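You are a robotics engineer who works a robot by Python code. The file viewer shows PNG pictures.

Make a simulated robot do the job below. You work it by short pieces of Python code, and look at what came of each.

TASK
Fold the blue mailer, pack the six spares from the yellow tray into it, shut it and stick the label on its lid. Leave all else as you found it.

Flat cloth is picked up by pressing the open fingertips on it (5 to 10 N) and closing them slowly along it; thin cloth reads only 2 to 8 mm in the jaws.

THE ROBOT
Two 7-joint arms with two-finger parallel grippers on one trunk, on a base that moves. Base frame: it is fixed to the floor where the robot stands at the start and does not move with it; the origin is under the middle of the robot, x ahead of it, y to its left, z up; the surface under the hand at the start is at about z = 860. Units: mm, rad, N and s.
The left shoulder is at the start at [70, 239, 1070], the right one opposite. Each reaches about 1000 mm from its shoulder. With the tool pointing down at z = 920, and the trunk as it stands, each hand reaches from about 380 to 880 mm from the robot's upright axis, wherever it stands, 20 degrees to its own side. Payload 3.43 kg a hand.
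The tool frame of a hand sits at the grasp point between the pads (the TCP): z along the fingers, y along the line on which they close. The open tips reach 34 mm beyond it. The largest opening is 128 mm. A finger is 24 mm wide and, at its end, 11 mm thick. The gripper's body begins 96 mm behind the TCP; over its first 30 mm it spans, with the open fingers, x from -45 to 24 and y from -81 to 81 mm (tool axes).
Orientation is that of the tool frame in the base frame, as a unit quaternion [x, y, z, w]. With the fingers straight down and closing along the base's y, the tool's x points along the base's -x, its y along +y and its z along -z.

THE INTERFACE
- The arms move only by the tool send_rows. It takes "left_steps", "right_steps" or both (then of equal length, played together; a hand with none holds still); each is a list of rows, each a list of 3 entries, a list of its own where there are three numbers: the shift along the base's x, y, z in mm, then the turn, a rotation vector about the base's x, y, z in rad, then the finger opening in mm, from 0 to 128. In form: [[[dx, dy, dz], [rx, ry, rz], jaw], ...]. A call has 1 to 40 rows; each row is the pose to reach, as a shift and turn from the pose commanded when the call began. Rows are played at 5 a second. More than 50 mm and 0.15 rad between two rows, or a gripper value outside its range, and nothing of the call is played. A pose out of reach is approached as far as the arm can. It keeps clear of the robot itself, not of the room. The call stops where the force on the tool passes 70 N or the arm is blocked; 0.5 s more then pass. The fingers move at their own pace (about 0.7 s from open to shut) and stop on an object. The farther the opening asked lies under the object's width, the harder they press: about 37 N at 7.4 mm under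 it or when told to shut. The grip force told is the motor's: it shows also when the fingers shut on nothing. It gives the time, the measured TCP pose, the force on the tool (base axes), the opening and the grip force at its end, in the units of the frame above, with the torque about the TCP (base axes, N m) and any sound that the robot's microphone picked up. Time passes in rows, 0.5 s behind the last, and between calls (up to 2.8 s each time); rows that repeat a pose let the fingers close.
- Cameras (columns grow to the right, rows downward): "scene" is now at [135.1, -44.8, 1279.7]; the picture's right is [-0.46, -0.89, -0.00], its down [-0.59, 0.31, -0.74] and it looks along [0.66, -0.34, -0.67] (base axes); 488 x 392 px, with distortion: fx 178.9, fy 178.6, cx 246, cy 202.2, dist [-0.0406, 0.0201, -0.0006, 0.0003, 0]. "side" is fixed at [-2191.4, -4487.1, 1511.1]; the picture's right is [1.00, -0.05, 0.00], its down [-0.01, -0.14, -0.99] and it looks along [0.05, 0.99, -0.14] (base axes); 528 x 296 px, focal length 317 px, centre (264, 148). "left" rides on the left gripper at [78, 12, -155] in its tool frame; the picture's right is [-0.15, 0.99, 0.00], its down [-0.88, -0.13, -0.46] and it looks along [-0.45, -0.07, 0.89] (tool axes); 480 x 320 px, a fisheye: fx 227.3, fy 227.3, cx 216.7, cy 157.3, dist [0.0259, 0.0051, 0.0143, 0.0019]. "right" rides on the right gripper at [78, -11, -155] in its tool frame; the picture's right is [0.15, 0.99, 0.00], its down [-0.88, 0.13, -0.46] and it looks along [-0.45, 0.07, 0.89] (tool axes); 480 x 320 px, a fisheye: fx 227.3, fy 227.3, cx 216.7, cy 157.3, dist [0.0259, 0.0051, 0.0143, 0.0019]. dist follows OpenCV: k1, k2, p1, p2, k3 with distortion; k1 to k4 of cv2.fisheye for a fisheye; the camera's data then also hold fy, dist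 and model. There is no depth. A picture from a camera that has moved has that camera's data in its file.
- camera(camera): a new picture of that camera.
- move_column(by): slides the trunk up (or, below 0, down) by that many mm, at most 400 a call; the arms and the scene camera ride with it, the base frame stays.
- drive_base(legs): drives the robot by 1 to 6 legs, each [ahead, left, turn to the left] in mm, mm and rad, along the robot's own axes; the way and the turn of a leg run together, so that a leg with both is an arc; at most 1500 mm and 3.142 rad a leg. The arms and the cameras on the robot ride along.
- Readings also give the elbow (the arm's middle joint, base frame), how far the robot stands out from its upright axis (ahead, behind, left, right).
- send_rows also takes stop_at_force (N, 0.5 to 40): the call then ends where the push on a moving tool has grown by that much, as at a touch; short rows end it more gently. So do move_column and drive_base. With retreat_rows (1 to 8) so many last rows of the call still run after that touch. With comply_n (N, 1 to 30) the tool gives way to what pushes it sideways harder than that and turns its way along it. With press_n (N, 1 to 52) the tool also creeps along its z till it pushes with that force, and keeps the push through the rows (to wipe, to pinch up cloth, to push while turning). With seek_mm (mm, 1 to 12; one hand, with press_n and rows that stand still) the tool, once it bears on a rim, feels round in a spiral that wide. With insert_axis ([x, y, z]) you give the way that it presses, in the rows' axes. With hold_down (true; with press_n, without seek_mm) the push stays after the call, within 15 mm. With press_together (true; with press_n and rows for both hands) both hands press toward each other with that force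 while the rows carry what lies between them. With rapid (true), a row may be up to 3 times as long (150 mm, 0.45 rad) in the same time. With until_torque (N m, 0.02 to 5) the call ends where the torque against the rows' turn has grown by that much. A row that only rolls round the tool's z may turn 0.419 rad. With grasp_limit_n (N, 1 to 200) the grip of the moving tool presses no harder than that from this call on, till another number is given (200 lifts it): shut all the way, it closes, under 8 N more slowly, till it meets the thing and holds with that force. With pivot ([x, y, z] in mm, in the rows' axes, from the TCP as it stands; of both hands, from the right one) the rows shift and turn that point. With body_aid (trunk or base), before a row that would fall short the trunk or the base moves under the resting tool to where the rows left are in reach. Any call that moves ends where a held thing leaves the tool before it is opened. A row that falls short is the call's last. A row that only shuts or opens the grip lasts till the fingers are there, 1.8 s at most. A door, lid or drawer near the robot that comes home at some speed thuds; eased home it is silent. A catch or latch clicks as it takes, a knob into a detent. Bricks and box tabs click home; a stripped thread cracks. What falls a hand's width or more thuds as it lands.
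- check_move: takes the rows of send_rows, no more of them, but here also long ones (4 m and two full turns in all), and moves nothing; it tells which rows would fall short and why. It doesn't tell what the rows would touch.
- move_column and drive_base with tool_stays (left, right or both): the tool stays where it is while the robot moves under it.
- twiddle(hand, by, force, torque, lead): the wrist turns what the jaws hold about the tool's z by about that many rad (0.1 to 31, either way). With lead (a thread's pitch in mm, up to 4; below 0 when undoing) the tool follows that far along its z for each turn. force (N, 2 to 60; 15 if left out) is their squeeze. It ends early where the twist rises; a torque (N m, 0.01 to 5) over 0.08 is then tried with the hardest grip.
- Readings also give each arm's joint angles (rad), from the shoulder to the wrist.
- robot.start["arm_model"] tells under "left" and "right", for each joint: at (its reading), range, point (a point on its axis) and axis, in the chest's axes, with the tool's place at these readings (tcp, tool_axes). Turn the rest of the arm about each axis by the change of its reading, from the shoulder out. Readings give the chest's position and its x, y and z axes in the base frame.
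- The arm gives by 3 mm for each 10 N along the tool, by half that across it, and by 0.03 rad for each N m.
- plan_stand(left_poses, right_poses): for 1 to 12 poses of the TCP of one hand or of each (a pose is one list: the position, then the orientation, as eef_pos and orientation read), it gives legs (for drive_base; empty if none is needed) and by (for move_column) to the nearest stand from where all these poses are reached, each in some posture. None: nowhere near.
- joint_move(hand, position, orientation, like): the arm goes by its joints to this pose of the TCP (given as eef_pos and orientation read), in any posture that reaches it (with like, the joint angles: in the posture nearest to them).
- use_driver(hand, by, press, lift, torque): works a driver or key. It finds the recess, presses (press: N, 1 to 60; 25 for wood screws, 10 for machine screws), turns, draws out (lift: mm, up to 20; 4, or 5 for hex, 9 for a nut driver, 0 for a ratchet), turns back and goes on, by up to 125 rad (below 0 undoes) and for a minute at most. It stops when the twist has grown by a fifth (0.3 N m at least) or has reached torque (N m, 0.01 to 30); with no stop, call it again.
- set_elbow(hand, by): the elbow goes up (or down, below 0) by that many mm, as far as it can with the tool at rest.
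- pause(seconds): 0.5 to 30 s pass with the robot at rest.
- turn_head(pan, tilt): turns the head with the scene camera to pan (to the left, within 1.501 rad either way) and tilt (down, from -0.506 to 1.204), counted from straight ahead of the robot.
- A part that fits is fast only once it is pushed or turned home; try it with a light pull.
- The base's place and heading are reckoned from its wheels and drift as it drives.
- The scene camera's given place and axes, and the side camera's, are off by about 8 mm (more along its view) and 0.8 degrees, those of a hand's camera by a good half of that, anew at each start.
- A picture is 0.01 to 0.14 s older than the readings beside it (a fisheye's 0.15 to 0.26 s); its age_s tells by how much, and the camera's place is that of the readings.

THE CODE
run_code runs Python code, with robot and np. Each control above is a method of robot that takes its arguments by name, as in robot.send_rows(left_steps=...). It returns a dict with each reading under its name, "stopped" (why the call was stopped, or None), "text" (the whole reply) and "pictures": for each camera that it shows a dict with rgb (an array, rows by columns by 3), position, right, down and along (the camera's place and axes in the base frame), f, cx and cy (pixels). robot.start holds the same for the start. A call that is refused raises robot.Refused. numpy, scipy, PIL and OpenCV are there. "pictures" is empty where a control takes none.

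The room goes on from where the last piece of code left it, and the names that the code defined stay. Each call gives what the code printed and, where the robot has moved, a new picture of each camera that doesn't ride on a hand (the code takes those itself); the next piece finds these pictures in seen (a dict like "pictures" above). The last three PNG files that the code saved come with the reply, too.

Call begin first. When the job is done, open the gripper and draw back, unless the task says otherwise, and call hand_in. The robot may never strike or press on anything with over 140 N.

Request:
begin()

```text
The code runs in /workdir/runs/start0.
time: 0.0
left_eef_pos: [521.4, -33.0, 1069.6]
left_orientation: [0.0, 1.0, 0.001, -0.001]
left_wrist_force: [0.1, -0.4, 0.0]
left_wrist_torque: [0.02, 0.0, -0.01]
left_finger_gap: 128.1
left_grip_force: 0.0
left_joint angles: [1.796, 0.166, -1.206, 1.639, -1.306, 1.944, -1.578]
left_elbow: [482.9, 279.4, 1177.2]
right_eef_pos: [383.1, -466.2, 1064.7]
right_orientation: [0.0, 1.0, 0.001, 0.001]
right_wrist_force: [0.4, -0.2, -0.7]
right_wrist_torque: [0.02, 0.0, -0.01]
right_finger_gap: 128.0
right_grip_force: 0.0
right_joint angles: [0.073, 1.97, 0.314, 2.094, -1.028, 1.682, -2.539]
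right_elbow: [89.1, -631.2, 1248.0]
trunk travel left (down, up): [-550.0, 390.0]
robot x, y, heading: [3.9, 0.5, 0.001]
stands out: [584.0, 299.0, 349.0, 718.0]
chest position: [3.3, -1.6, 1069.6]
chest axes: [[1.0, 0.0, -0.0032], [0.0, 1.0, 0.0019], [0.0032, -0.0019, 1.0]]
head pan, tilt: [-0.482, 0.733]
at 0 s; pictures: scene, side
```

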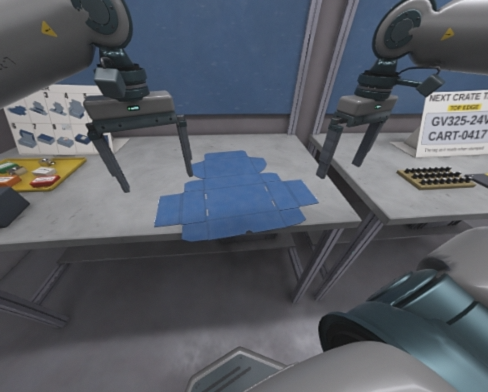

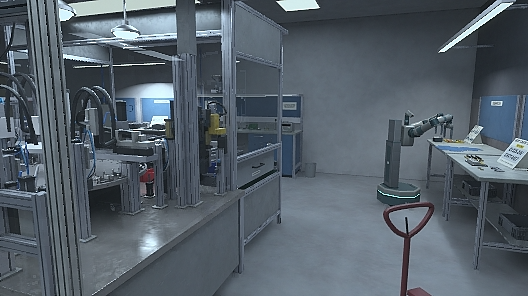

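```python
from PIL import Image
import cv2, json
def save(p,name,scale=2):
    im=Image.fromarray(p['rgb'].astype(np.uint8))
    im=im.resize((int(im.width*scale),int(im.height*scale)),Image.LANCZOS)
    im.save(name)
print(robot.start.keys())
print(robot.start['arm_model'])
for c in ['scene','left','right']:
    r=robot.camera(camera=c)
    p=r['pictures'][c]
    print({k:v for k,v in p.items() if k!='rgb'})
    save(p,c+'.png',2.5)
print(r['text'])
```

```text
dict_keys(['stopped', 'text', 'time', 'left_eef_pos', 'left_orientation', 'left_wrist_force', 'left_wrist_torque', 'left_finger_gap', 'left_grip_force', 'left_joint angles', 'left_elbow', 'right_eef_pos', 'right_orientation', 'right_wrist_force', 'right_wrist_torque', 'right_finger_gap', 'right_grip_force', 'right_joint angles', 'right_elbow', 'trunk travel left (down, up)', 'robot x, y, heading', 'stands out', 'chest position', 'chest axes', 'head pan, tilt', 'pictures', 'arm_model'])
{'left': {'at': [1.79559, 0.16616, -1.20567, 1.63921, -1.30603, 1.94517, -1.57708], 'range': [[-1.15192, 2.96706], [-0.40143, 2.56563], [-2.56563, 2.56563], [0.03491, 2.51327], [-2.86234, 2.86234], [-2.00713, 2.00713], [-3.00197, 3.00197]], 'point': [[66.6, 165.3, 0.3], [66.6, 241.5, 0.1], [190.0, 262.8, 28.7], [480.4, 282.4, 108.1], [512.3, 185.6, 155.8], [513.1, -27.2, 240.1], [513.4, -27.3, 185.1]], 'axis': [[0.0, -1.0, 0.0019], [-0.2261, 0.0018, 0.9741], [-0.9607, -0.1658, -0.2227], [0.2687, -0.3538, -0.8959], [-0.0038, 0.9297, -0.3683], [1.0, 0.0063, 0.0054], [-0.0054, 0.0028, 1.0]], 'slides': [False, False, False, False, False, False, False], 'tcp': [514.4, -27.8, 4.1], 'tool_axes': [[-1.0, 0.0, -0.0054], [0.0, 1.0, -0.0028], [0.0054, -0.0028, -1.0]]}, 'right': {'at': [0.07418, 1.97135, 0.31398, 2.09352, -1.02887, 1.68215, -2.53893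], 'range': [[-1.15192, 2.96706], [-0.40143, 2.56563], [-2.56563, 2.56563], [0.03491, 2.51327], [-2.86234, 2.86234], [-2.00713, 2.00713], [-3.00197, 3.00197]], 'point': [[66.6, -161.3, 0.9], [66.6, -237.4, 1.0], [62.7, -355.7, 51.2], [83.9, -627.6, 179.9], [186.2, -590.9, 209.1], [373.4, -461.7, 235.2], [373.6, -461.9, 180.2]], 'axis': [[0.0, -1.0, 0.0019], [-0.997, -0.0001, -0.0772], [-0.0301, -0.9201, 0.3905], [-0.3756, 0.3724, 0.8487], [0.8176, 0.5643, 0.1142], [-0.5676, 0.8233, -0.0047], [0.0052, -0.0021, -1.0]], 'slides': [False, False, False, False, False, False, False], 'tcp': [374.6, -462.2, -0.8], 'tool_axes': [[-1.0, -0.0009, -0.0052], [-0.0009, 1.0, -0.0021], [0.0052, -0.0021, -1.0]]}}
{'position': array([ 135.1,  -44.8, 1279.7]), 'right': array([-4.639e-01, -8.859e-01, -2.000e-04]), 'down': array([-0.5949,  0.3117, -0.7409]), 'along': array([ 0.6565, -0.3436, -0.6716]), 'f': 178.9, 'cx': 246.0, 'cy': 202.2, 'fy': 178.6, 'dist': array([-0.0406,  0.0201, -0.0006,  0.0003,  0.    ]), 'model': 'radial', 'age_s': 0.049}
{'position': array([ 443.7,  -21.6, 1225.1]), 'right': array([0.1461, 0.9892, 0.0016]), 'down': array([ 0.8807, -0.1308,  0.4553]), 'along': array([ 0.4506, -0.0651, -0.8903]), 'f': 227.3, 'cx': 216.7, 'cy': 157.3, 'fy': 227.3, 'dist': array([0.0259, 0.0051, 0.0143, 0.0019]), 'model': 'fisheye', 'age_s': 0.234}
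{'position': array([ 304.7, -477.7, 1220.2]), 'right': array([-0.1483,  0.989 ,  0.0011]), 'down': array([0.8811, 0.1315, 0.4544]), 'along': array([ 0.4492,  0.0684, -0.8909]), 'f': 227.3, 'cx': 216.7, 'cy': 157.3, 'fy': 227.3, 'dist': array([0.0259, 0.0051, 0.0143, 0.0019]), 'model': 'fisheye', 'age_s': 0.199}
taken
at 0 s; pictures: scene.png, left.png, right.png
```

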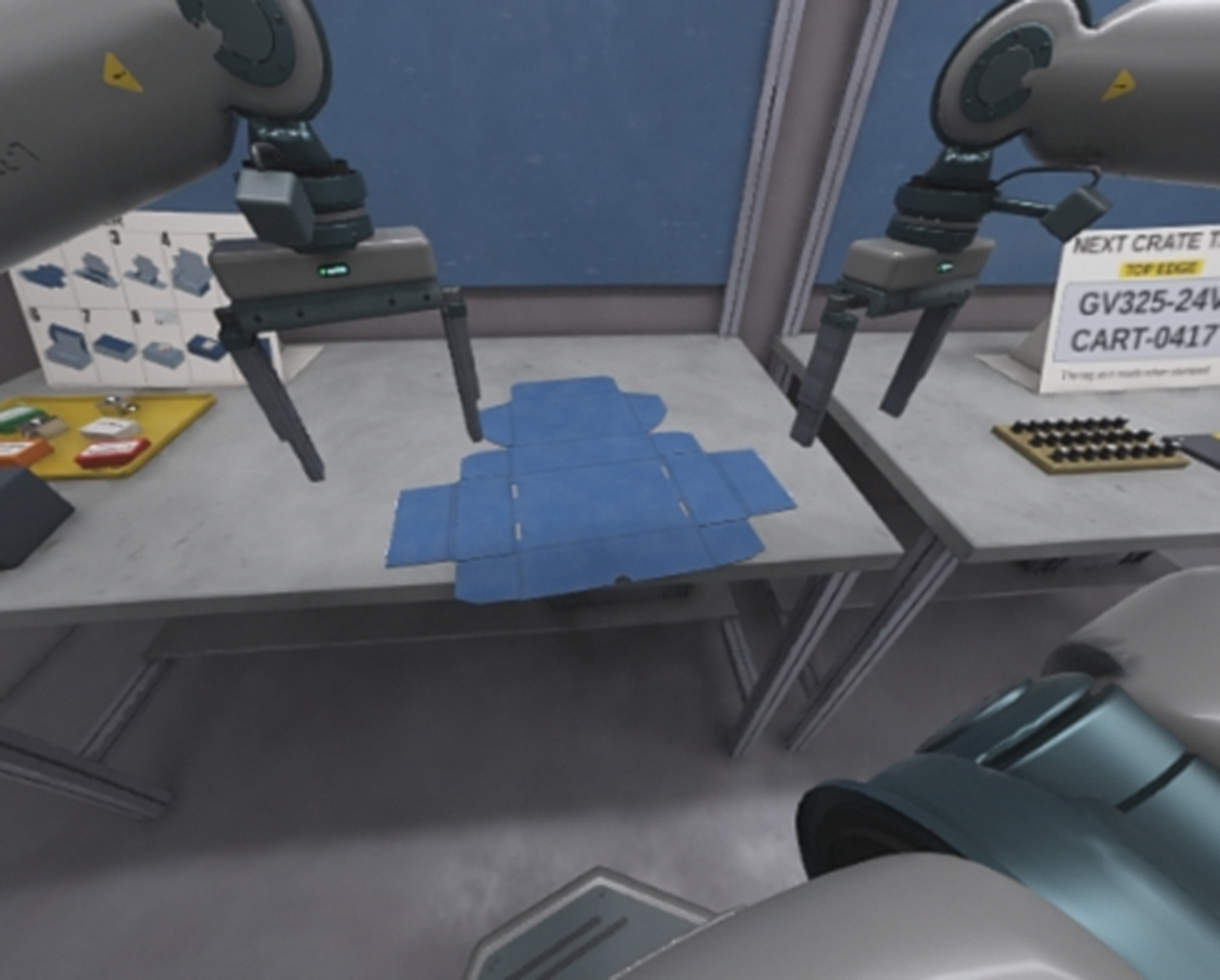

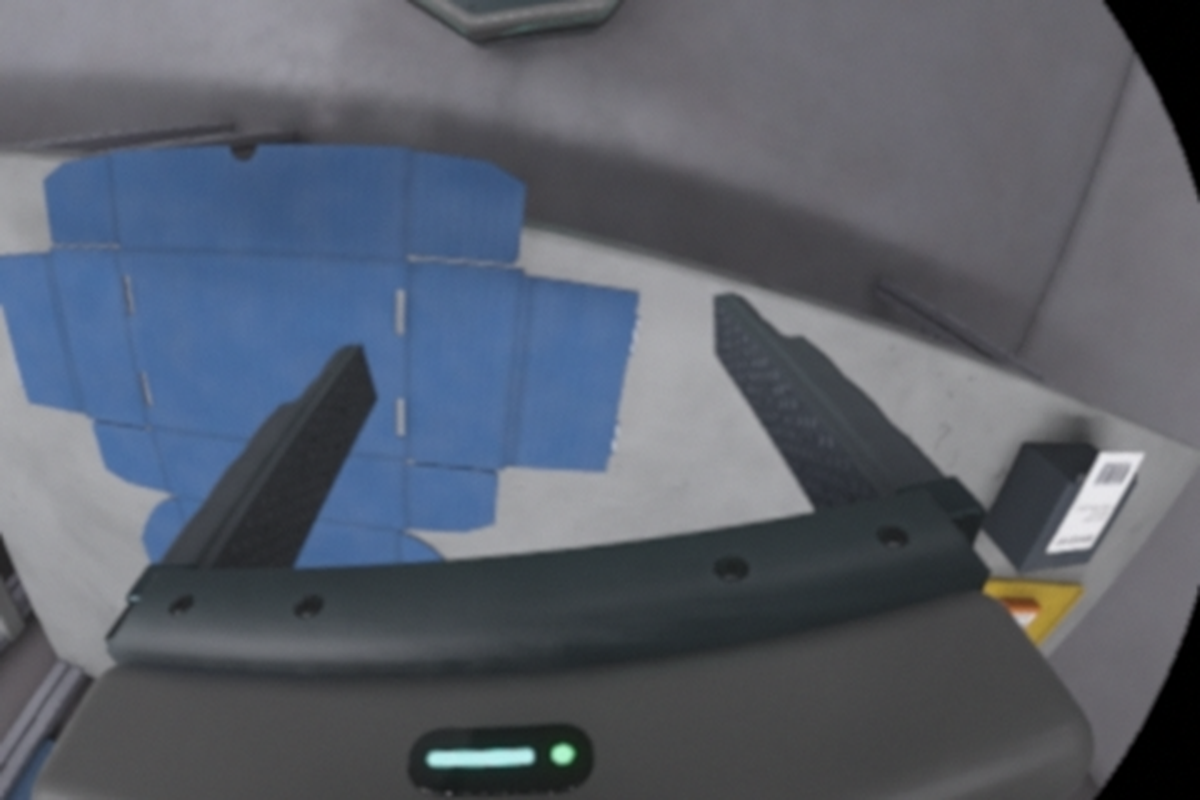

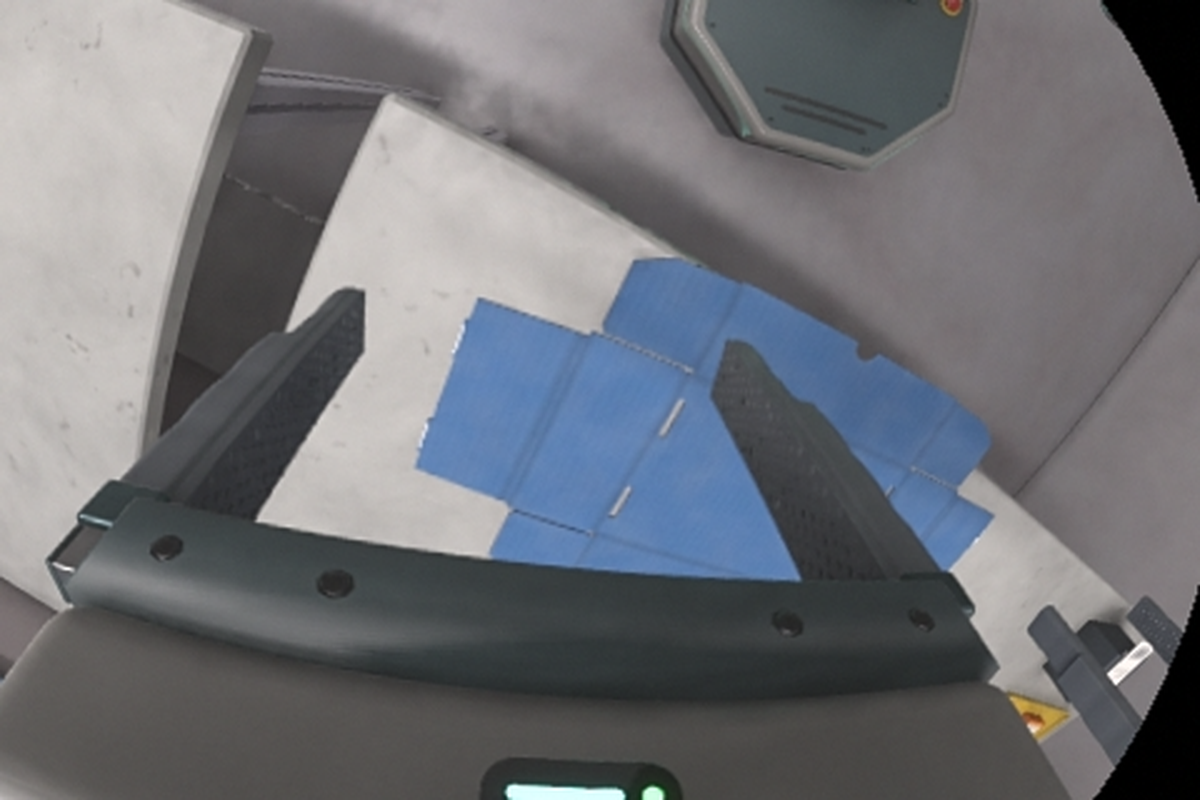

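```python
from scipy.spatial.transform import Rotation as Rot, Slerp
def rays(p,uv):
    uv=np.atleast_2d(np.array(uv,float))
    K=np.array([[p['f'],0,p['cx']],[0,p.get('fy',p['f']),p['cy']],[0,0,1]])
    if p.get('model')=='fisheye':
        xd=(uv[:,0]-p['cx'])/p['f']; yd=(uv[:,1]-p['cy'])/p.get('fy',p['f'])
        td=np.hypot(xd,yd); t=td.copy(); k=p['dist']
        for i in range(30):
            f=t*(1+k[0]*t**2+k[1]*t**4+k[2]*t**6+k[3]*t**8)-td
            df=1+3*k[0]*t**2+5*k[1]*t**4+7*k[2]*t**6+9*k[3]*t**8
            t-=f/df
        s=np.sin(t)/np.maximum(td,1e-9)
        d=np.stack([xd*s,yd*s,np.cos(t)],1)
    else:
        if 'dist' in p:
            n=cv2.undistortPointsIter(uv.reshape(-1,1,2),K,np.array(p['dist']),None,None,(3,100,1e-9)).reshape(-1,2)
        else:
            n=(uv-[p['cx'],p['cy']])/p['f']
        d=np.c_[n,np.ones(len(n))]
    M=np.stack([p['right'],p['down'],p['along']],1)
    d=d@M.T
    return d/np.linalg.norm(d,axis=1,keepdims=True)
def hit(p,uv,z,s=1):
    uv=(np.atleast_2d(np.array(uv,float))+0.5)/s-0.5
    d=rays(p,uv); o=np.array(p['position'])
    t=(z-o[2])/d[:,2]
    return o+d*t[:,None]
def proj(p,P):
    P=np.atleast_2d(np.array(P,float))
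    M=np.stack([p['right'],p['down'],p['along']],1)
    c=(P-np.array(p['position']))@M
    if p.get('model')=='fisheye':
        r=np.hypot(c[:,0],c[:,1]); t=np.arctan2(r,c[:,2]); k=p['dist']
        td=t*(1+k[0]*t**2+k[1]*t**4+k[2]*t**6+k[3]*t**8)
        s=td/np.maximum(r,1e-9)
        return np.stack([p['cx']+p['f']*c[:,0]*s,p['cy']+p.get('fy',p['f'])*c[:,1]*s],1)
    z=np.maximum(c[:,2],1e-3)
    x=c[:,0]/z;y=c[:,1]/z
    if 'dist' in p:
        k1,k2,p1,p2,k3=p['dist']; r2=np.minimum(x*x+y*y,50); g=1+k1*r2+k2*r2**2+k3*r2**3
        x,y=x*g+2*p1*x*y+p2*(r2+2*x*x), y*g+p1*(r2+2*y*y)+2*p2*x*y
    return np.stack([p['cx']+p['f']*x,p['cy']+p.get('fy',p['f'])*y],1)
def cam(c):
    return robot.camera(camera=c)['pictures'][c]
def crop(p,name,box,scale=5):
    im=Image.fromarray(p['rgb'].astype(np.uint8)).crop(box)
    im.resize((int(im.width*scale),int(im.height*scale)),Image.LANCZOS).save(name)
P0={c:cam(c) for c in ['scene','left','right']}
print(hit(P0['scene'],[[50,385],[240,385],[100,440],[30,520],[900,555],[0,612],[740,338]],860,2.5))
print(hit(P0['left'],[[410,255],[125,245],[150,428],[408,462],[245,150]],860,2.5))
print(hit(P0['right'],[[692,372],[595,535],[912,468],[868,350],[390,92]],860,2.5))
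r=robot.turn_head(pan=0.25,tilt=0.5)
p=cam('scene'); save(p,'scene.png',2.5)
```

```text
[[1400.29834326  586.27743468  860.        ]
 [1231.5867468   251.89901202  860.        ]
 [1102.39435064  442.44072201  860.        ]
 [ 890.63544496  461.80847939  860.        ]
 [ 297.5025367  -534.46938199  860.        ]
 [ 706.80489724  427.70519521  860.        ]
 [ 943.85218315 -807.6800642   860.        ]]
[[ 513.37184135 -119.94360803  860.        ]
 [ 455.8164162  -343.94281034  860.        ]
 [ 611.03599106 -393.87618398  860.        ]
 [ 672.37039834 -161.70287351  860.        ]
 [ 417.9288387  -218.31671383  860.        ]]
[[ 453.14405024 -347.19842518  860.        ]
 [ 610.60338948 -387.06968051  860.        ]
 [ 510.92275579 -112.7965188   860.        ]
 [ 412.5911462  -210.76634471  860.        ]
 [ 294.79499612 -573.18354153  860.        ]]
at 1 s; pictures: scene, side, scene.png
```

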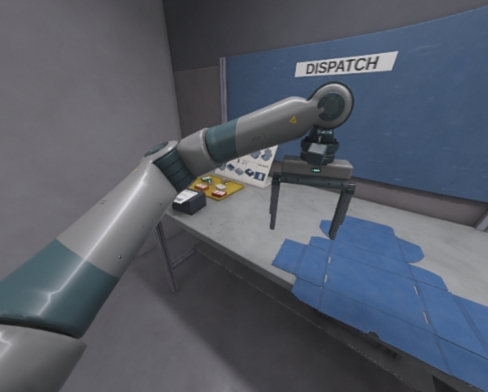

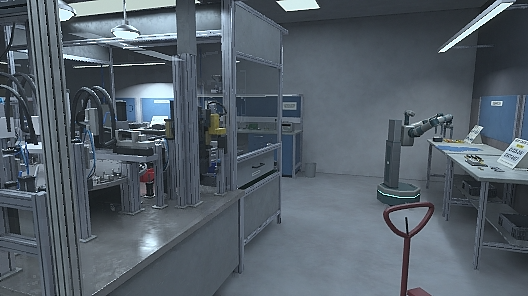

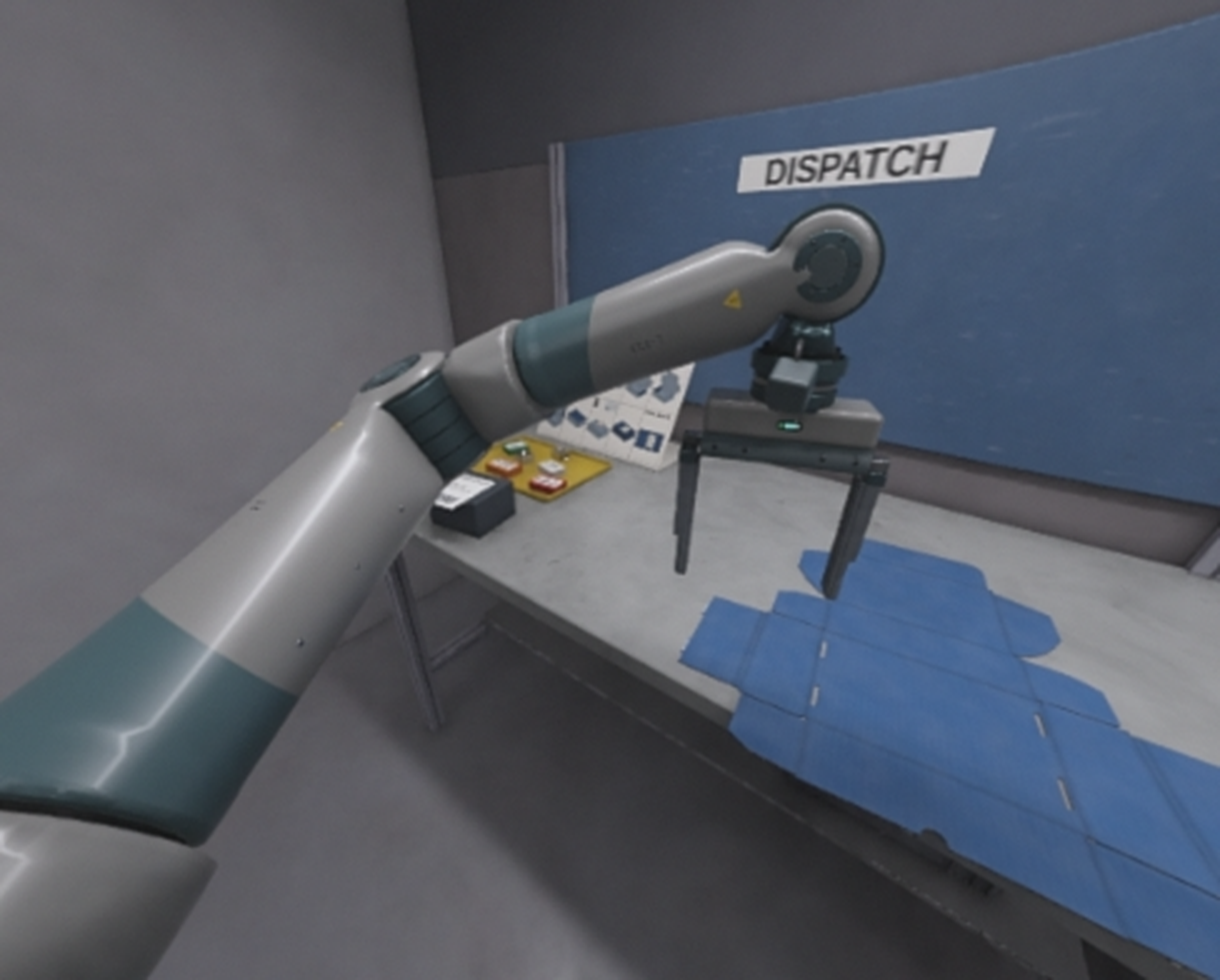

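```python
np.set_printoptions(precision=1,suppress=True,linewidth=150)
LAST={}
def upd(r):
    for k,v in r.items():
        if k not in ('pictures',): LAST[k]=v
    return r
def brief(r):
    s=f"t={r.get('time')} stop={r.get('stopped')}"
    for h in ['left','right']:
        if h+'_eef_pos' in r:
            s+=f"\n {h}: p={np.round(r[h+'_eef_pos'],1)} q={r[h+'_orientation']} F={r[h+'_wrist_force']} T={r[h+'_wrist_torque']} gap={r[h+'_finger_gap']} g={r[h+'_grip_force']}"
    print(s)
r=upd(robot.drive_base(legs=[[0,0,-0.40],[0,650,0]]))
print(r['text'])
r=upd(robot.turn_head(pan=0.1,tilt=0.5))
p=cam('scene'); save(p,'scene.png',2.5)
p=cam('left'); save(p,'left.png',2.5)
```

```text
time: 6.1
left_eef_pos: [728.5, 371.0, 1070.4]
left_orientation: [0.198, 0.98, -0.001, -0.001]
left_wrist_force: [-0.9, 0.0, -0.7]
left_wrist_torque: [-0.04, 0.03, -0.02]
left_finger_gap: 128.1
left_grip_force: 0.0
left_joint angles: [1.796, 0.164, -1.206, 1.635, -1.306, 1.946, -1.578]
left_elbow: [813.2, 671.1, 1177.1]
right_eef_pos: [430.5, 24.7, 1065.0]
right_orientation: [0.197, 0.98, 0.0, -0.001]
right_wrist_force: [0.3, 0.2, -0.8]
right_wrist_torque: [-0.03, 0.05, 0.01]
right_finger_gap: 128.0
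right_grip_force: 0.0
right_joint angles: [0.073, 1.969, 0.312, 2.091, -1.03, 1.684, -2.541]
right_elbow: [96.9, -13.4, 1246.6]
trunk travel left (down, up): [-550.0, 390.0]
robot x, y, heading: [258.7, 598.1, -0.4]
stands out: [584.0, 299.0, 351.0, 716.0]
chest position: [261.2, 600.0, 1069.6]
chest axes: [[0.9221, -0.387, -0.0032], [0.387, 0.9221, -0.0001], [0.003, -0.0011, 1.0]]
head pan, tilt: [0.25, 0.497]
at 7 s; pictures: scene, side, scene.png, left.png
```

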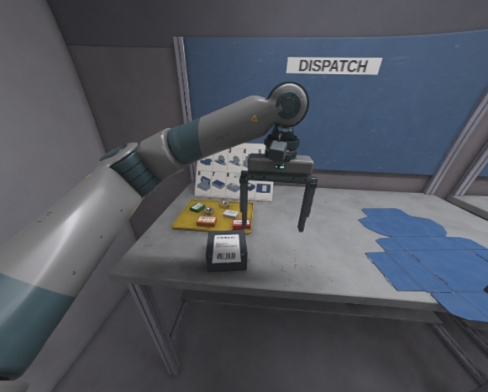

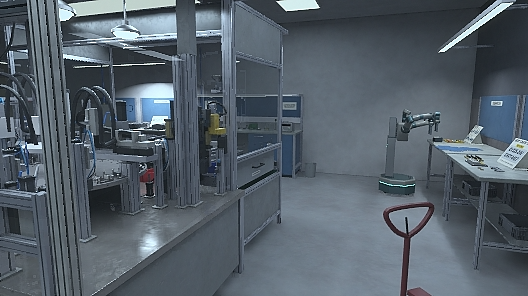

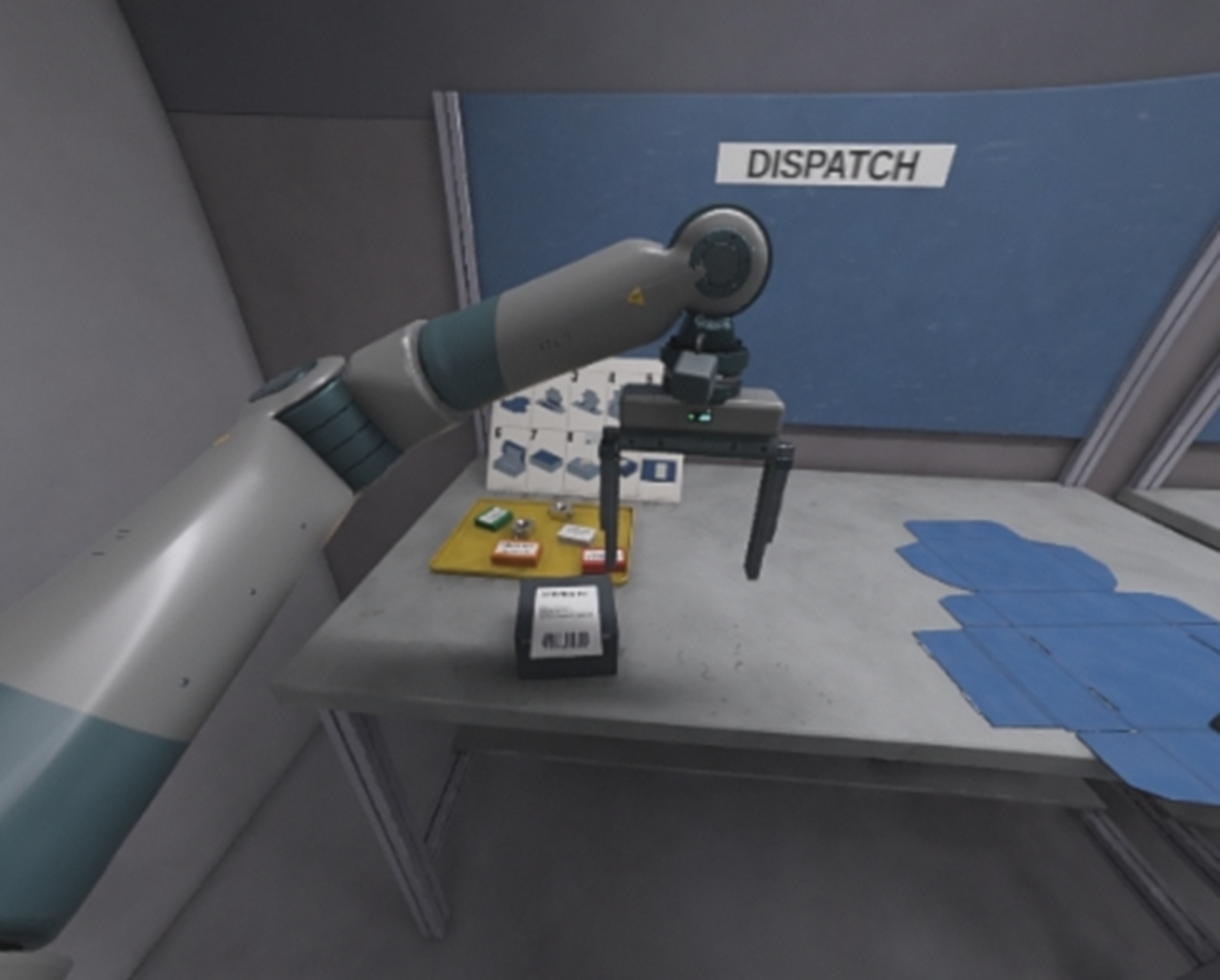

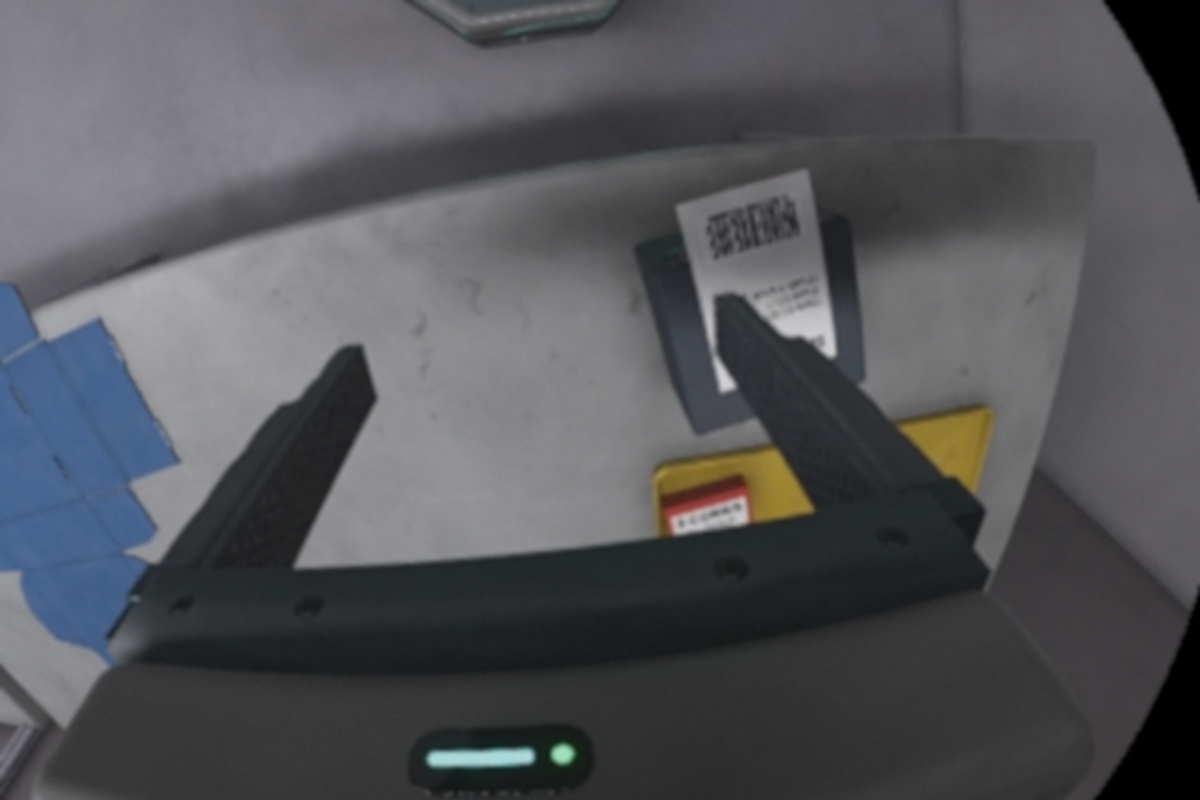

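```python
def Rz(a): return Rot.from_rotvec([0,0,a]).as_matrix()
def Ry(a): return Rot.from_rotvec([0,a,0]).as_matrix()
def Rx(a): return Rot.from_rotvec([a,0,0]).as_matrix()
D=np.pi/180
class Frame:
    def __init__(s,o,yaw): s.o=np.array(o,float); s.yaw=yaw; s.R=Rz(yaw)
    def b(s,p): return np.array(p,float)@s.R.T+s.o
    def l(s,p): return (np.array(p,float)-s.o)@s.R
W=Frame([0,0,0],-0.40)
FR=W
DOWN=np.diag([-1.,1,-1])
def ori(z,x):
    z=np.array(z,float);z/=np.linalg.norm(z);x=np.array(x,float);x-=z*(x@z);x/=np.linalg.norm(x)
    return np.stack([x,np.cross(z,x),z],1)
CMD={}
def sync(h=None,jaw=False):
    for k in ([h] if h else ['left','right']):
        j=CMD[k][2] if (k in CMD and not jaw) else min(128,max(0,LAST[k+'_finger_gap']))
        CMD[k]=[np.array(LAST[k+'_eef_pos'],float),Rot.from_quat(LAST[k+'_orientation']).as_matrix(),j]
sync()
def meas(h,F=None):
    F=F or FR
    return F.l(LAST[h+'_eef_pos']), F.R.T@Rot.from_quat(LAST[h+'_orientation']).as_matrix()
def cmd(h,F=None):
    F=F or FR
    return F.l(CMD[h][0]), F.R.T@CMD[h][1], CMD[h][2]
def st(r=None,hands=('left','right')):
    r=r or LAST
    print(f"t={r.get('time')} stop={r.get('stopped')}", *[l for l in r.get('text','').split('\n') if any(w in l.lower() for w in ['sound','click','thud','heard','short','slip','crack'])])
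    for h in hands:
        p,R=meas(h)
        with np.printoptions(precision=2):
            s=f" z={R[:,2]} x={R[:,0]} T={np.array(LAST[h+'_wrist_torque'])@FR.R}"
        print(f" {h}: p={p} cmd={cmd(h)[0]}{s} F={np.array(LAST[h+'_wrist_force'])@FR.R} gap={LAST[h+'_finger_gap']} g={LAST[h+'_grip_force']} elb={FR.l(LAST[h+'_elbow'])}")
def expand(h,wps,step,rstep,counts=None):
    # wps: list of (pos,R,jaw) in FR; None = keep
    p,R,j=CMD[h]; out=[];ns=[]
    for i,w in enumerate(wps):
        w=list(w)+[None]*(3-len(w))
        p2=p if w[0] is None else FR.b(w[0]); R2=R if w[1] is None else FR.R@w[1]; j2=j if w[2] is None else w[2]
        rv=Rot.from_matrix(R2@R.T).as_rotvec()
        n=max(1,int(np.ceil(np.linalg.norm(p2-p)/step-1e-6)),int(np.ceil(np.linalg.norm(rv)/rstep-1e-6)))
        if counts: n=counts[i]
        ns.append(n)
        for k in range(1,n+1):
            out.append((p+(p2-p)*k/n,Rot.from_rotvec(rv*k/n).as_matrix()@R,j2))
        p,R,j=p2,R2,j2
    return out,ns
def torows(h,poses):
    p0,R0,_=CMD[h]
    return [[list(map(float,p-p0)),list(map(float,Rot.from_matrix(R@R0.T).as_rotvec())),float(j)] for p,R,j in poses]
def plan(L,R,step,rstep):
    P={}
    if L and R and len(L)==len(R):
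        a=expand('left',L,step,rstep)[1];b=expand('right',R,step,rstep)[1];c=[max(x,y) for x,y in zip(a,b)]
        P['left']=expand('left',L,step,rstep,c)[0];P['right']=expand('right',R,step,rstep,c)[0]
    else:
        if L:P['left']=expand('left',L,step,rstep)[0]
        if R:P['right']=expand('right',R,step,rstep)[0]
        n=max(len(v) for v in P.values())
        for k in P: P[k]+= [P[k][-1]]*(n-len(P[k]))
    return P
def go(L=None,R=None,step=35,rstep=0.13,hold=0,quiet=False,**kw):
    P=plan(L,R,step,rstep)
    for k in P: P[k]+=[P[k][-1]]*hold
    n=len(next(iter(P.values())))
    for i in range(0,n,40):
        a={h+'_steps':torows(h,P[h][i:i+40]) for h in P}
        r=upd(robot.send_rows(**a,**kw))
        for h in P: CMD[h]=list(P[h][i:i+40][-1])
        if r['stopped'] or any(k in kw for k in ('press_n','comply_n')):
            for h in P: sync(h)
            break
    if not quiet: st(r,list(P))
    return r
def chk(L=None,R=None,step=1e4,rstep=1.0):
    P=plan(L,R,step,rstep)
    r=robot.check_move(**{h+'_steps':torows(h,P[h][:40]) for h in P})
    print(r['text'])
    return r
st()
ps=cam('scene'); pl=cam('left')
print(W.l(hit(ps,[[487,490],[682,502],[432,570],[628,582],[633,506],[480,499],[272,690],[1100,765],[517,677],[617,675]],860,2.5)))
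print(W.l(hit(pl,[[960,50],[960,130],[1040,470],[1190,600]],0,2.5)))
print(W.l(hit(pl,[[1095,145],[40,305],[655,468],[992,407]],860,2.5)))
```

```text
t=7.2 stop=None
 left: p=[ 526.5  624.1 1070.3] cmd=[ 526.5  624.1 1070.3] z=[-0. -0. -1.] x=[-1. -0.  0.] T=[-0.01 -0.01  0.  ] F=[ 0.2 -0.6  0.4] gap=128.1 g=0.1 elb=[ 487.7  934.8 1177.1]
 right: p=[ 387.6  189.3 1064.7] cmd=[ 387.6  189.3 1064.7] z=[-0.  0. -1.] x=[-1. -0.  0.] T=[0.   0.02 0.03] F=[-0.8  0.8 -0.6] gap=128.0 g=0.0 elb=[  94.3   24.9 1248.1]
[[1008.2 1037.4  860. ]
 [ 993.9  609.4  860. ]
 [ 714.1 1024.1  860. ]
 [ 716.2  701.   860. ]
 [ 966.3  710.4  860. ]
 [ 965.1 1037.2  860. ]
 [ 466.5 1106.5  860. ]
 [ 469.5  206.3  860. ]
 [ 517.9  821.   860. ]
 [ 533.7  700.1  860. ]]
[[ 310.9 1643.7    0. ]
 [ 503.6 1642.8    0. ]
 [1609.3 2221.1    0. ]
 [3007.4 4205.1    0. ]]
[[ 470.8 1086.6  860. ]
 [ 482.3  192.4  860. ]
 [ 707.6  686.3  860. ]
 [ 702.5 1008.7  860. ]]
at 7 s; pictures: none, as the robot has not moved
```

```python
go(L=[([480,900,1120],DOWN)],R=[([420,300,1130],DOWN)])
r=upd(robot.drive_base(legs=[[40,250,0]])); sync(); st()
Rl=ori([np.cos(15*D),0,-np.sin(15*D)],[0,0,1])
chk(R=[([600,700,1130],DOWN),([800,823,1060],Rl)])
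```

```text
t=10.3 stop=None
 left: p=[ 478.3  899.6 1120.7] cmd=[ 480.  900. 1120.] z=[-0. -0. -1.] x=[-1. -0.  0.] T=[ 0.01  0.02 -0.03] F=[ 0.2 -0.1 -0.2] gap=128.1 g=0.1 elb=[ 330.4 1188.3 1252.5]
 right: p=[ 418.5  300.7 1130.3] cmd=[ 420.  300. 1130.] z=[-0.  0. -1.] x=[-1. -0.  0.] T=[ 0.03 -0.02 -0.02] F=[-0.2 -0.3  0. ] gap=128.0 g=0.1 elb=[ 139.8  103.2 1359.8]
t=12.9 stop=None
 left: p=[ 516.8 1151.2 1122.2] cmd=[ 516.8 1151.2 1122.2] z=[-0. -0. -1.] x=[-1. -0.  0.] T=[ 0.01  0.02 -0.02] F=[ 0.6  0.7 -0.9] gap=128.1 g=0.0 elb=[ 369.4 1440.  1249.3]
 right: p=[ 456.3  552.3 1130.8] cmd=[ 456.3  552.3 1130.8] z=[-0. -0. -1.] x=[-1. -0.  0.] T=[0.02 0.01 0.  ] F=[-0.4  0.2 -0.3] gap=128.0 g=0.0 elb=[ 179.2  354.4 1360.3]
right hand would fall short: row 5 (row 5: joint 1, 2 at its end (1 is at the shoulder); short by 48.0 mm and 4.119 rad; another posture of the arm reaches the last pose; with body_aid the robot looks for a place from which the rows are in reach)
at 13 s; pictures: scene, side
```

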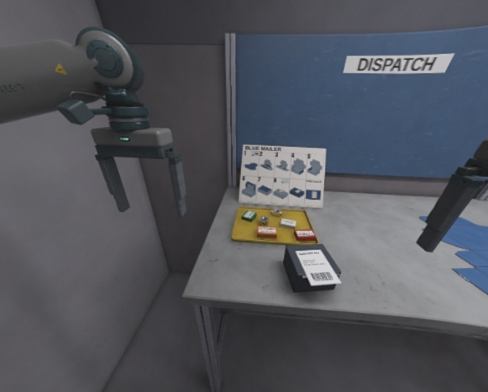

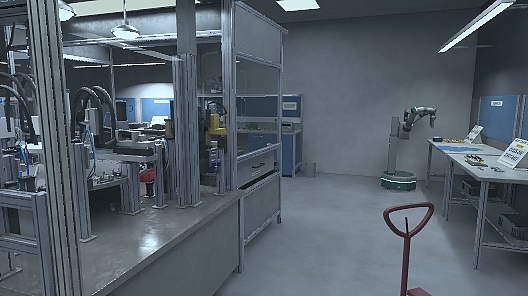

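```python
Rl=Ry(-72*D)@DOWN
print(Rl)
chk(R=[([600,700,1130],DOWN),([790,823,1080],Rl)])
go(R=[([600,700,1130],DOWN),([790,823,1080],Rl)])
p=cam('right'); print(W.l(p['position']))
def saveflip(p,name,scale=2.5):
    im=Image.fromarray(p['rgb'][::-1,::-1].astype(np.uint8))
    im.resize((int(im.width*scale),int(im.height*scale)),Image.LANCZOS).save(name)
saveflip(p,'right.png',3)
```

```text
[[-0.3  0.   1. ]
 [ 0.   1.   0. ]
 [-1.   0.  -0.3]]
right hand would fall short: row 3 (row 3: joint 1, 2 at its end (1 is at the shoulder); short by 71.0 mm and 0.367 rad; another posture of the arm reaches the last pose; with body_aid the robot looks for a place from which the rows are in reach)
t=16.8 stop=None right hand out of reach, approached as far as the arm can: row 14 (row 14: joint 1, 2 at its end (1 is at the shoulder); short by 25.0 mm and 0.122 rad)
 right: p=[ 734.6  783.6 1093.8] cmd=[ 790.  823. 1080.] z=[ 0.77  0.01 -0.64] x=[-0.64  0.   -0.77] T=[0.01 0.01 0.  ] F=[-0.  -0.2  0.1] gap=128.0 g=0.1 elb=[ 460.1  456.7 1220.7]
[ 564.7  771.9 1134.6]
at 17 s; pictures: scene, side, right.png
```

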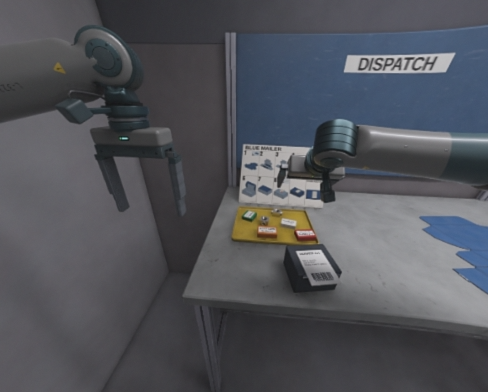

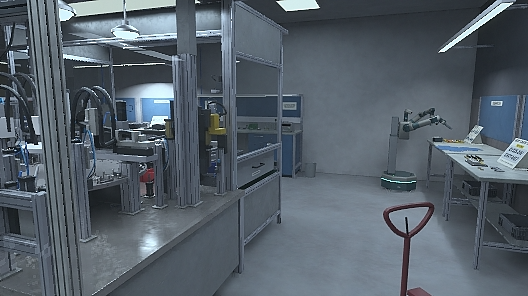

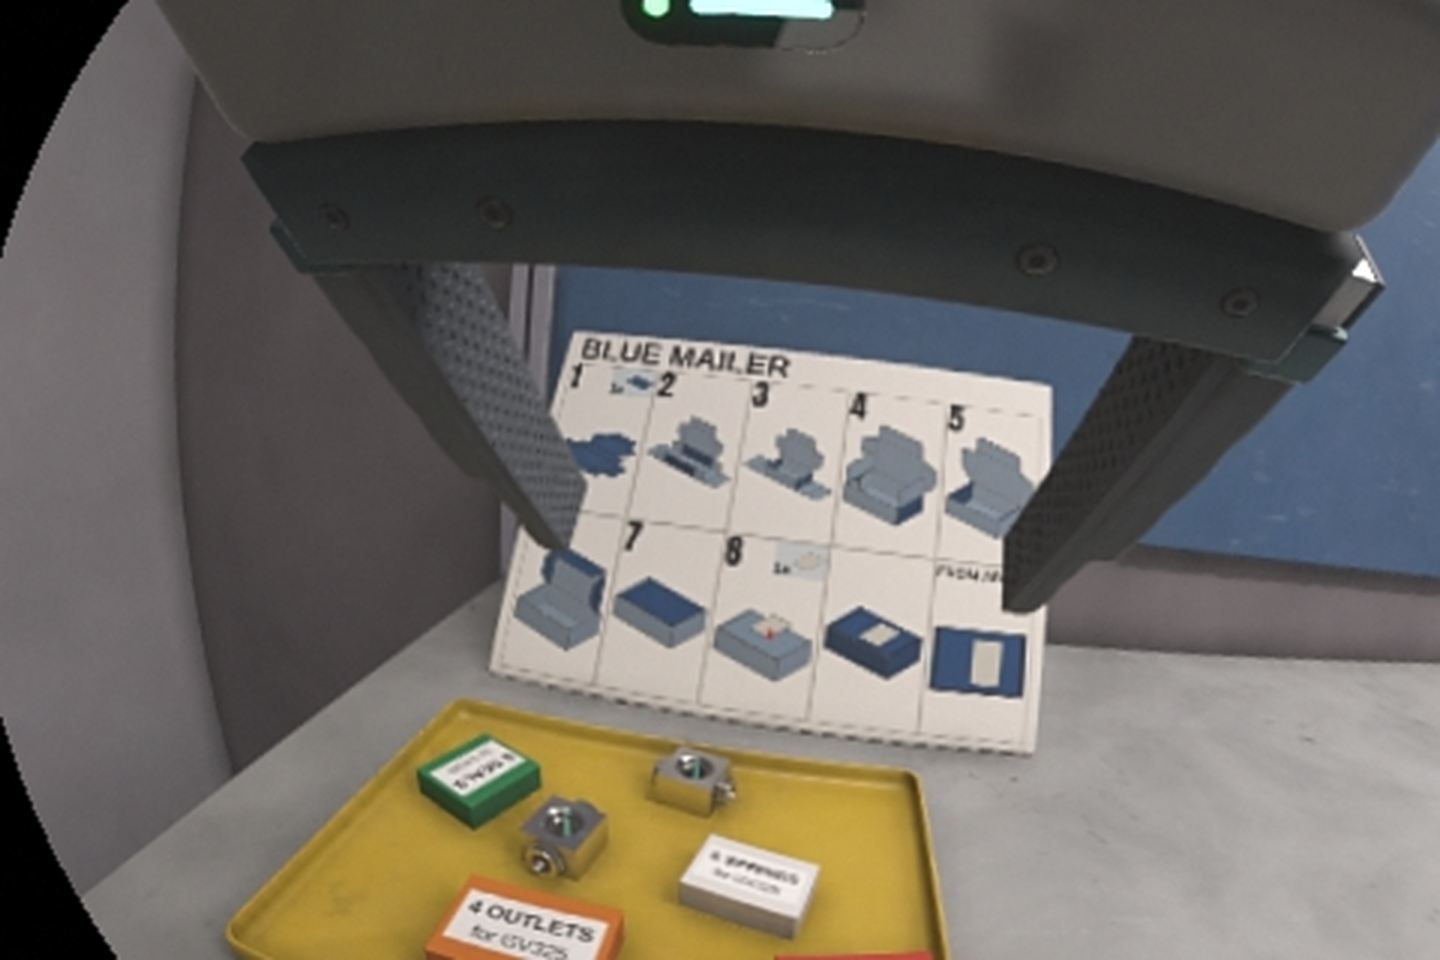

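```python
sync()
AM=robot.start['arm_model']
def chest(S=None):
    S=S or LAST
    return np.array(S['chest position'],float), np.array(S['chest axes'],float)
print(LAST['chest axes'],LAST['robot x, y, heading'],LAST['right_joint angles'])
def rod(a,t):
    K=np.array([[0,-a[2],a[1]],[a[2],0,-a[0]],[-a[1],a[0],0]])
    return np.eye(3)+np.sin(t)*K+(1-np.cos(t))*K@K
AX={h:np.array(AM[h]['axis'])/np.linalg.norm(AM[h]['axis'],axis=1,keepdims=True) for h in AM}
PT={h:np.array(AM[h]['point']) for h in AM}
def fkc(h,q):
    m=AM[h]; R=np.eye(3); t=np.zeros(3); pts=[];axs=[]
    for i in range(7):
        a=AX[h][i]; p=PT[h][i]
        pts.append(R@p+t); axs.append(R@a)
        Ri=rod(a,q[i]-m['at'][i])
        t=R@(p-Ri@p)+t; R=R@Ri
    return R@np.array(m['tcp'])+t, R@np.array(m['tool_axes']).T, np.array(pts), np.array(axs)
for h in ['left','right']:
    p,R,pts,_=fkc(h,LAST[h+'_joint angles'])
    c,A=chest()
    print(c+A@p, c+A.T@p, LAST[h+'_eef_pos'])
    with np.printoptions(precision=3): print(A@R, Rot.from_quat(LAST[h+'_orientation']).as_matrix())
```

```text
[[0.922, -0.3871, -0.0039], [0.3871, 0.922, -0.0004], [0.0037, -0.0011, 1.0]] [392.5, 817.1, -0.401] [-1.15, 2.553, 1.527, 1.976, -2.046, 1.449, -1.714]
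[ 731.3 1224.1 1127. ] [ 923.2  863.3 1123.7] [925.5, 860.8, 1120.4]
[[-0.923 -0.386  0.011]
 [-0.386  0.923  0.002]
 [-0.011 -0.003 -1.   ]] [[-0.922  0.388 -0.002]
 [ 0.388  0.922 -0.002]
 [ 0.002 -0.002 -1.   ]]
[1074.   967.  1102.8] [ 979.6  438.8 1097.5] [981.8, 435.7, 1093.8]
[[-0.58  -0.388  0.716]
 [-0.243  0.921  0.303]
 [-0.778  0.002 -0.629]] [[-0.587  0.386  0.712]
 [ 0.249  0.922 -0.295]
 [-0.771  0.004 -0.637]]
at 17 s; pictures: none, as the robot has not moved
```

```python
from scipy.optimize import least_squares
RNG=np.array(AM['left']['range'])
def chest(S=None):
    S=S or LAST
    return np.array(S['chest position'],float), np.array(S['chest axes'],float).T
def ik1(h,pc,Rc,q0,iters=80,center=0.0):
    q=np.array(q0,float); lo=RNG[:,0]+0.02; hi=RNG[:,1]-0.02; mid=(lo+hi)/2; half=(hi-lo)/2
    for it in range(iters):
        p,R,pts,axs=fkc(h,q)
        e=np.r_[(pc-p)/300,Rot.from_matrix(Rc@R.T).as_rotvec()]
        if np.linalg.norm(e)<1e-3 and (center==0 or it>25): break
        J=np.r_[np.cross(axs,p-pts).T/300,axs.T]
        Jp=J.T@np.linalg.inv(J@J.T+1e-3*np.eye(6))
        dq=Jp@e
        if center and it<=25:
            u=(q-mid)/half; dq+=-(np.eye(7)-np.linalg.pinv(J)@J)@(center*u**5)
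        m=np.abs(dq).max()
        if m>0.4: dq*=0.4/m
        q=np.clip(q+dq,lo,hi)
    return q,np.linalg.norm(e)
def margin(q): return np.minimum(q-RNG[:,0],RNG[:,1]-q)
def iks(h,p,R,n=30,ch=None,show=True):
    c,A=ch or chest()
    pc=A.T@(FR.b(p)-c); Rc=A.T@FR.R@R
    rs=np.random.RandomState(0); sols=[]
    for i in range(n):
        q0=LAST[h+'_joint angles'] if i==0 else rs.uniform(RNG[:,0],RNG[:,1])
        q,e=ik1(h,pc,Rc,q0,center=0.4)
        if e<3e-3 and all(np.abs(q-s).max()>0.4 for s in sols): sols.append(q)
    sols.sort(key=lambda q:-margin(q).min())
    if show:
        for q in sols:
            pts=fkc(h,q)[2]
            with np.printoptions(precision=2): print(h,q,'m=%.2f'%margin(q).min(),'elb',np.round(FR.l(c+A@pts[3])),'wr',np.round(FR.l(c+A@pts[5])))
    return sols
print(W.l(chest()[0]))
s=iks('right',[850,760,1060],Ry(-65*D)@DOWN)
print()
s=iks('right',[850,760,1060],ori([np.cos(15*D),0,-np.sin(15*D)],[0,0,1]))
```

```text
[  48.7  906.2 1070.1]
right [ 1.63  0.58 -1.42  1.79  0.6  -1.33  1.26] m=0.68 elb [ 490.  460. 1100.] wr [ 636.  760. 1160.]
right [ 1.83  0.59 -1.7   1.79 -2.47  1.21 -1.71] m=0.39 elb [ 480.  460. 1164.] wr [ 636.  760. 1160.]
right [ 1.03  0.11 -0.37  1.79  0.07 -1.65  0.39] m=0.36 elb [498. 633. 878.] wr [ 636.  760. 1160.]
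right [ 0.98 -0.38  0.16  1.79  2.79  1.56  2.92] m=0.02 elb [465. 824. 875.] wr [ 636.  760. 1160.]

right [ 1.49  0.59 -1.32  1.85  0.33 -1.33 -1.87] m=0.66 elb [ 489.  457. 1050.] wr [ 622.  760. 1121.]
right [ 1.63  0.61 -1.52  1.85 -2.77  1.28  1.42] m=0.09 elb [ 486.  452. 1096.] wr [ 622.  760. 1121.]
right [ 0.87 -0.32  0.08  1.85 -0.26 -1.38  2.98] m=0.02 elb [448. 803. 834.] wr [ 622.  760. 1121.]
at 17 s; pictures: none, as the robot has not moved
```

```python
_go=go
def go(L=None,R=None,**kw):
    q=kw.pop('quiet',False)
    r=_go(L,R,quiet=True,**kw)
    if 'short by' in r['text'] or 'out of reach' in r['text']:
        for h,w in (('left',L),('right',R)):
            if w and (h+' hand') in r['text']: sync(h)
        q=False
    if not q: st(r,[h for h,w in (('left',L),('right',R)) if w])
    return r
def jm(h,p,R,like=None):
    kw={} if like is None else dict(like=[float(x) for x in like])
    r=upd(robot.joint_move(hand=h,position=[float(x) for x in FR.b(p)],orientation=[float(x) for x in Rot.from_matrix(FR.R@R).as_quat()],**kw))
    sync(h); st(r,[h]); print(LAST[h+'_joint angles'])
    return r
go(R=[([520,560,1180],Ry(-30*D)@DOWN)])
print(LAST['right_joint angles'])
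s=iks('right',[560,560,1180],Ry(-30*D)@DOWN)
```

```text
t=20.0 stop=None
 right: p=[ 519.4  558.1 1182.3] cmd=[ 520.  560. 1180.] z=[ 0.5  -0.   -0.86] x=[-0.86 -0.   -0.5 ] T=[-0.02  0.01  0.  ] F=[0.8 0.9 0. ] gap=128.0 g=0.1 elb=[ 243.3  293.7 1244.4]
[-0.621, 2.021, 1.44, 2.122, -1.288, 1.689, -2.136]
right [-0.27  2.17  0.85  2.03 -1.22  1.36 -2.28] m=0.40 elb [ 206.  328. 1316.] wr [ 442.  560. 1384.]
right [-0.24  2.18  0.8   2.03  1.94 -1.33  0.85] m=0.38 elb [ 200.  332. 1323.] wr [ 442.  560. 1384.]
right [ 2.32  1.08 -1.55  2.03 -1.38  1.72 -2.18] m=0.29 elb [ 283.  306. 1227.] wr [ 442.  560. 1384.]
right [-1.13  2.09  2.    2.03 -1.45  1.91 -2.15] m=0.02 elb [ 326.  313. 1185.] wr [ 442.  560. 1385.]
at 20 s; pictures: scene, side
```

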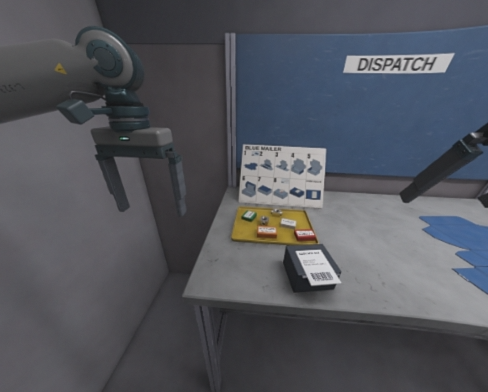

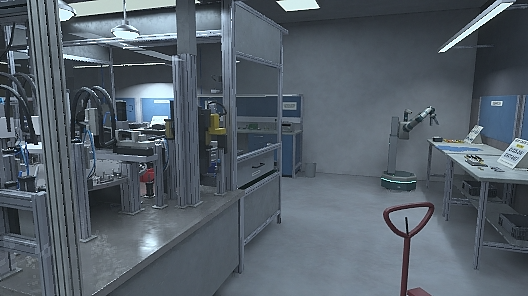

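```python
r=jm('right',[560,560,1180],Ry(-30*D)@DOWN,like=[2.2,1.08,-1.5,2.03,-1.38,1.6,-2.18])
Rl=Ry(-62*D)@DOWN
chk(R=[([700,760,1130],Rl),([880,760,1060],Rl)])
```

```text
Traceback (most recent call last):
  File "code10", line 2, in <module>
    r=jm('right',[560,560,1180],Ry(-30*D)@DOWN,like=[2.2,1.08,-1.5,2.03,-1.38,1.6,-2.18])
  File "code9", line 14, in jm
    r=upd(robot.joint_move(hand=h,position=[float(x) for x in FR.b(p)],orientation=[float(x) for x in Rot.from_matrix(FR.R@R).as_quat()],**kw))
          ~~~~~~~~~~~~~~~~^^^^^^^^^^^^^^^^^^^^^^^^^^^^^^^^^^^^^^^^^^^^^^^^^^^^^^^^^^^^^^^^^^^^^^^^^^^^^^^^^^^^^^^^^^^^^^^^^^^^^^^^^^^^^^^^^^^^
Refused: it found no way there; nothing moved
at 20 s; pictures: scene, side
```

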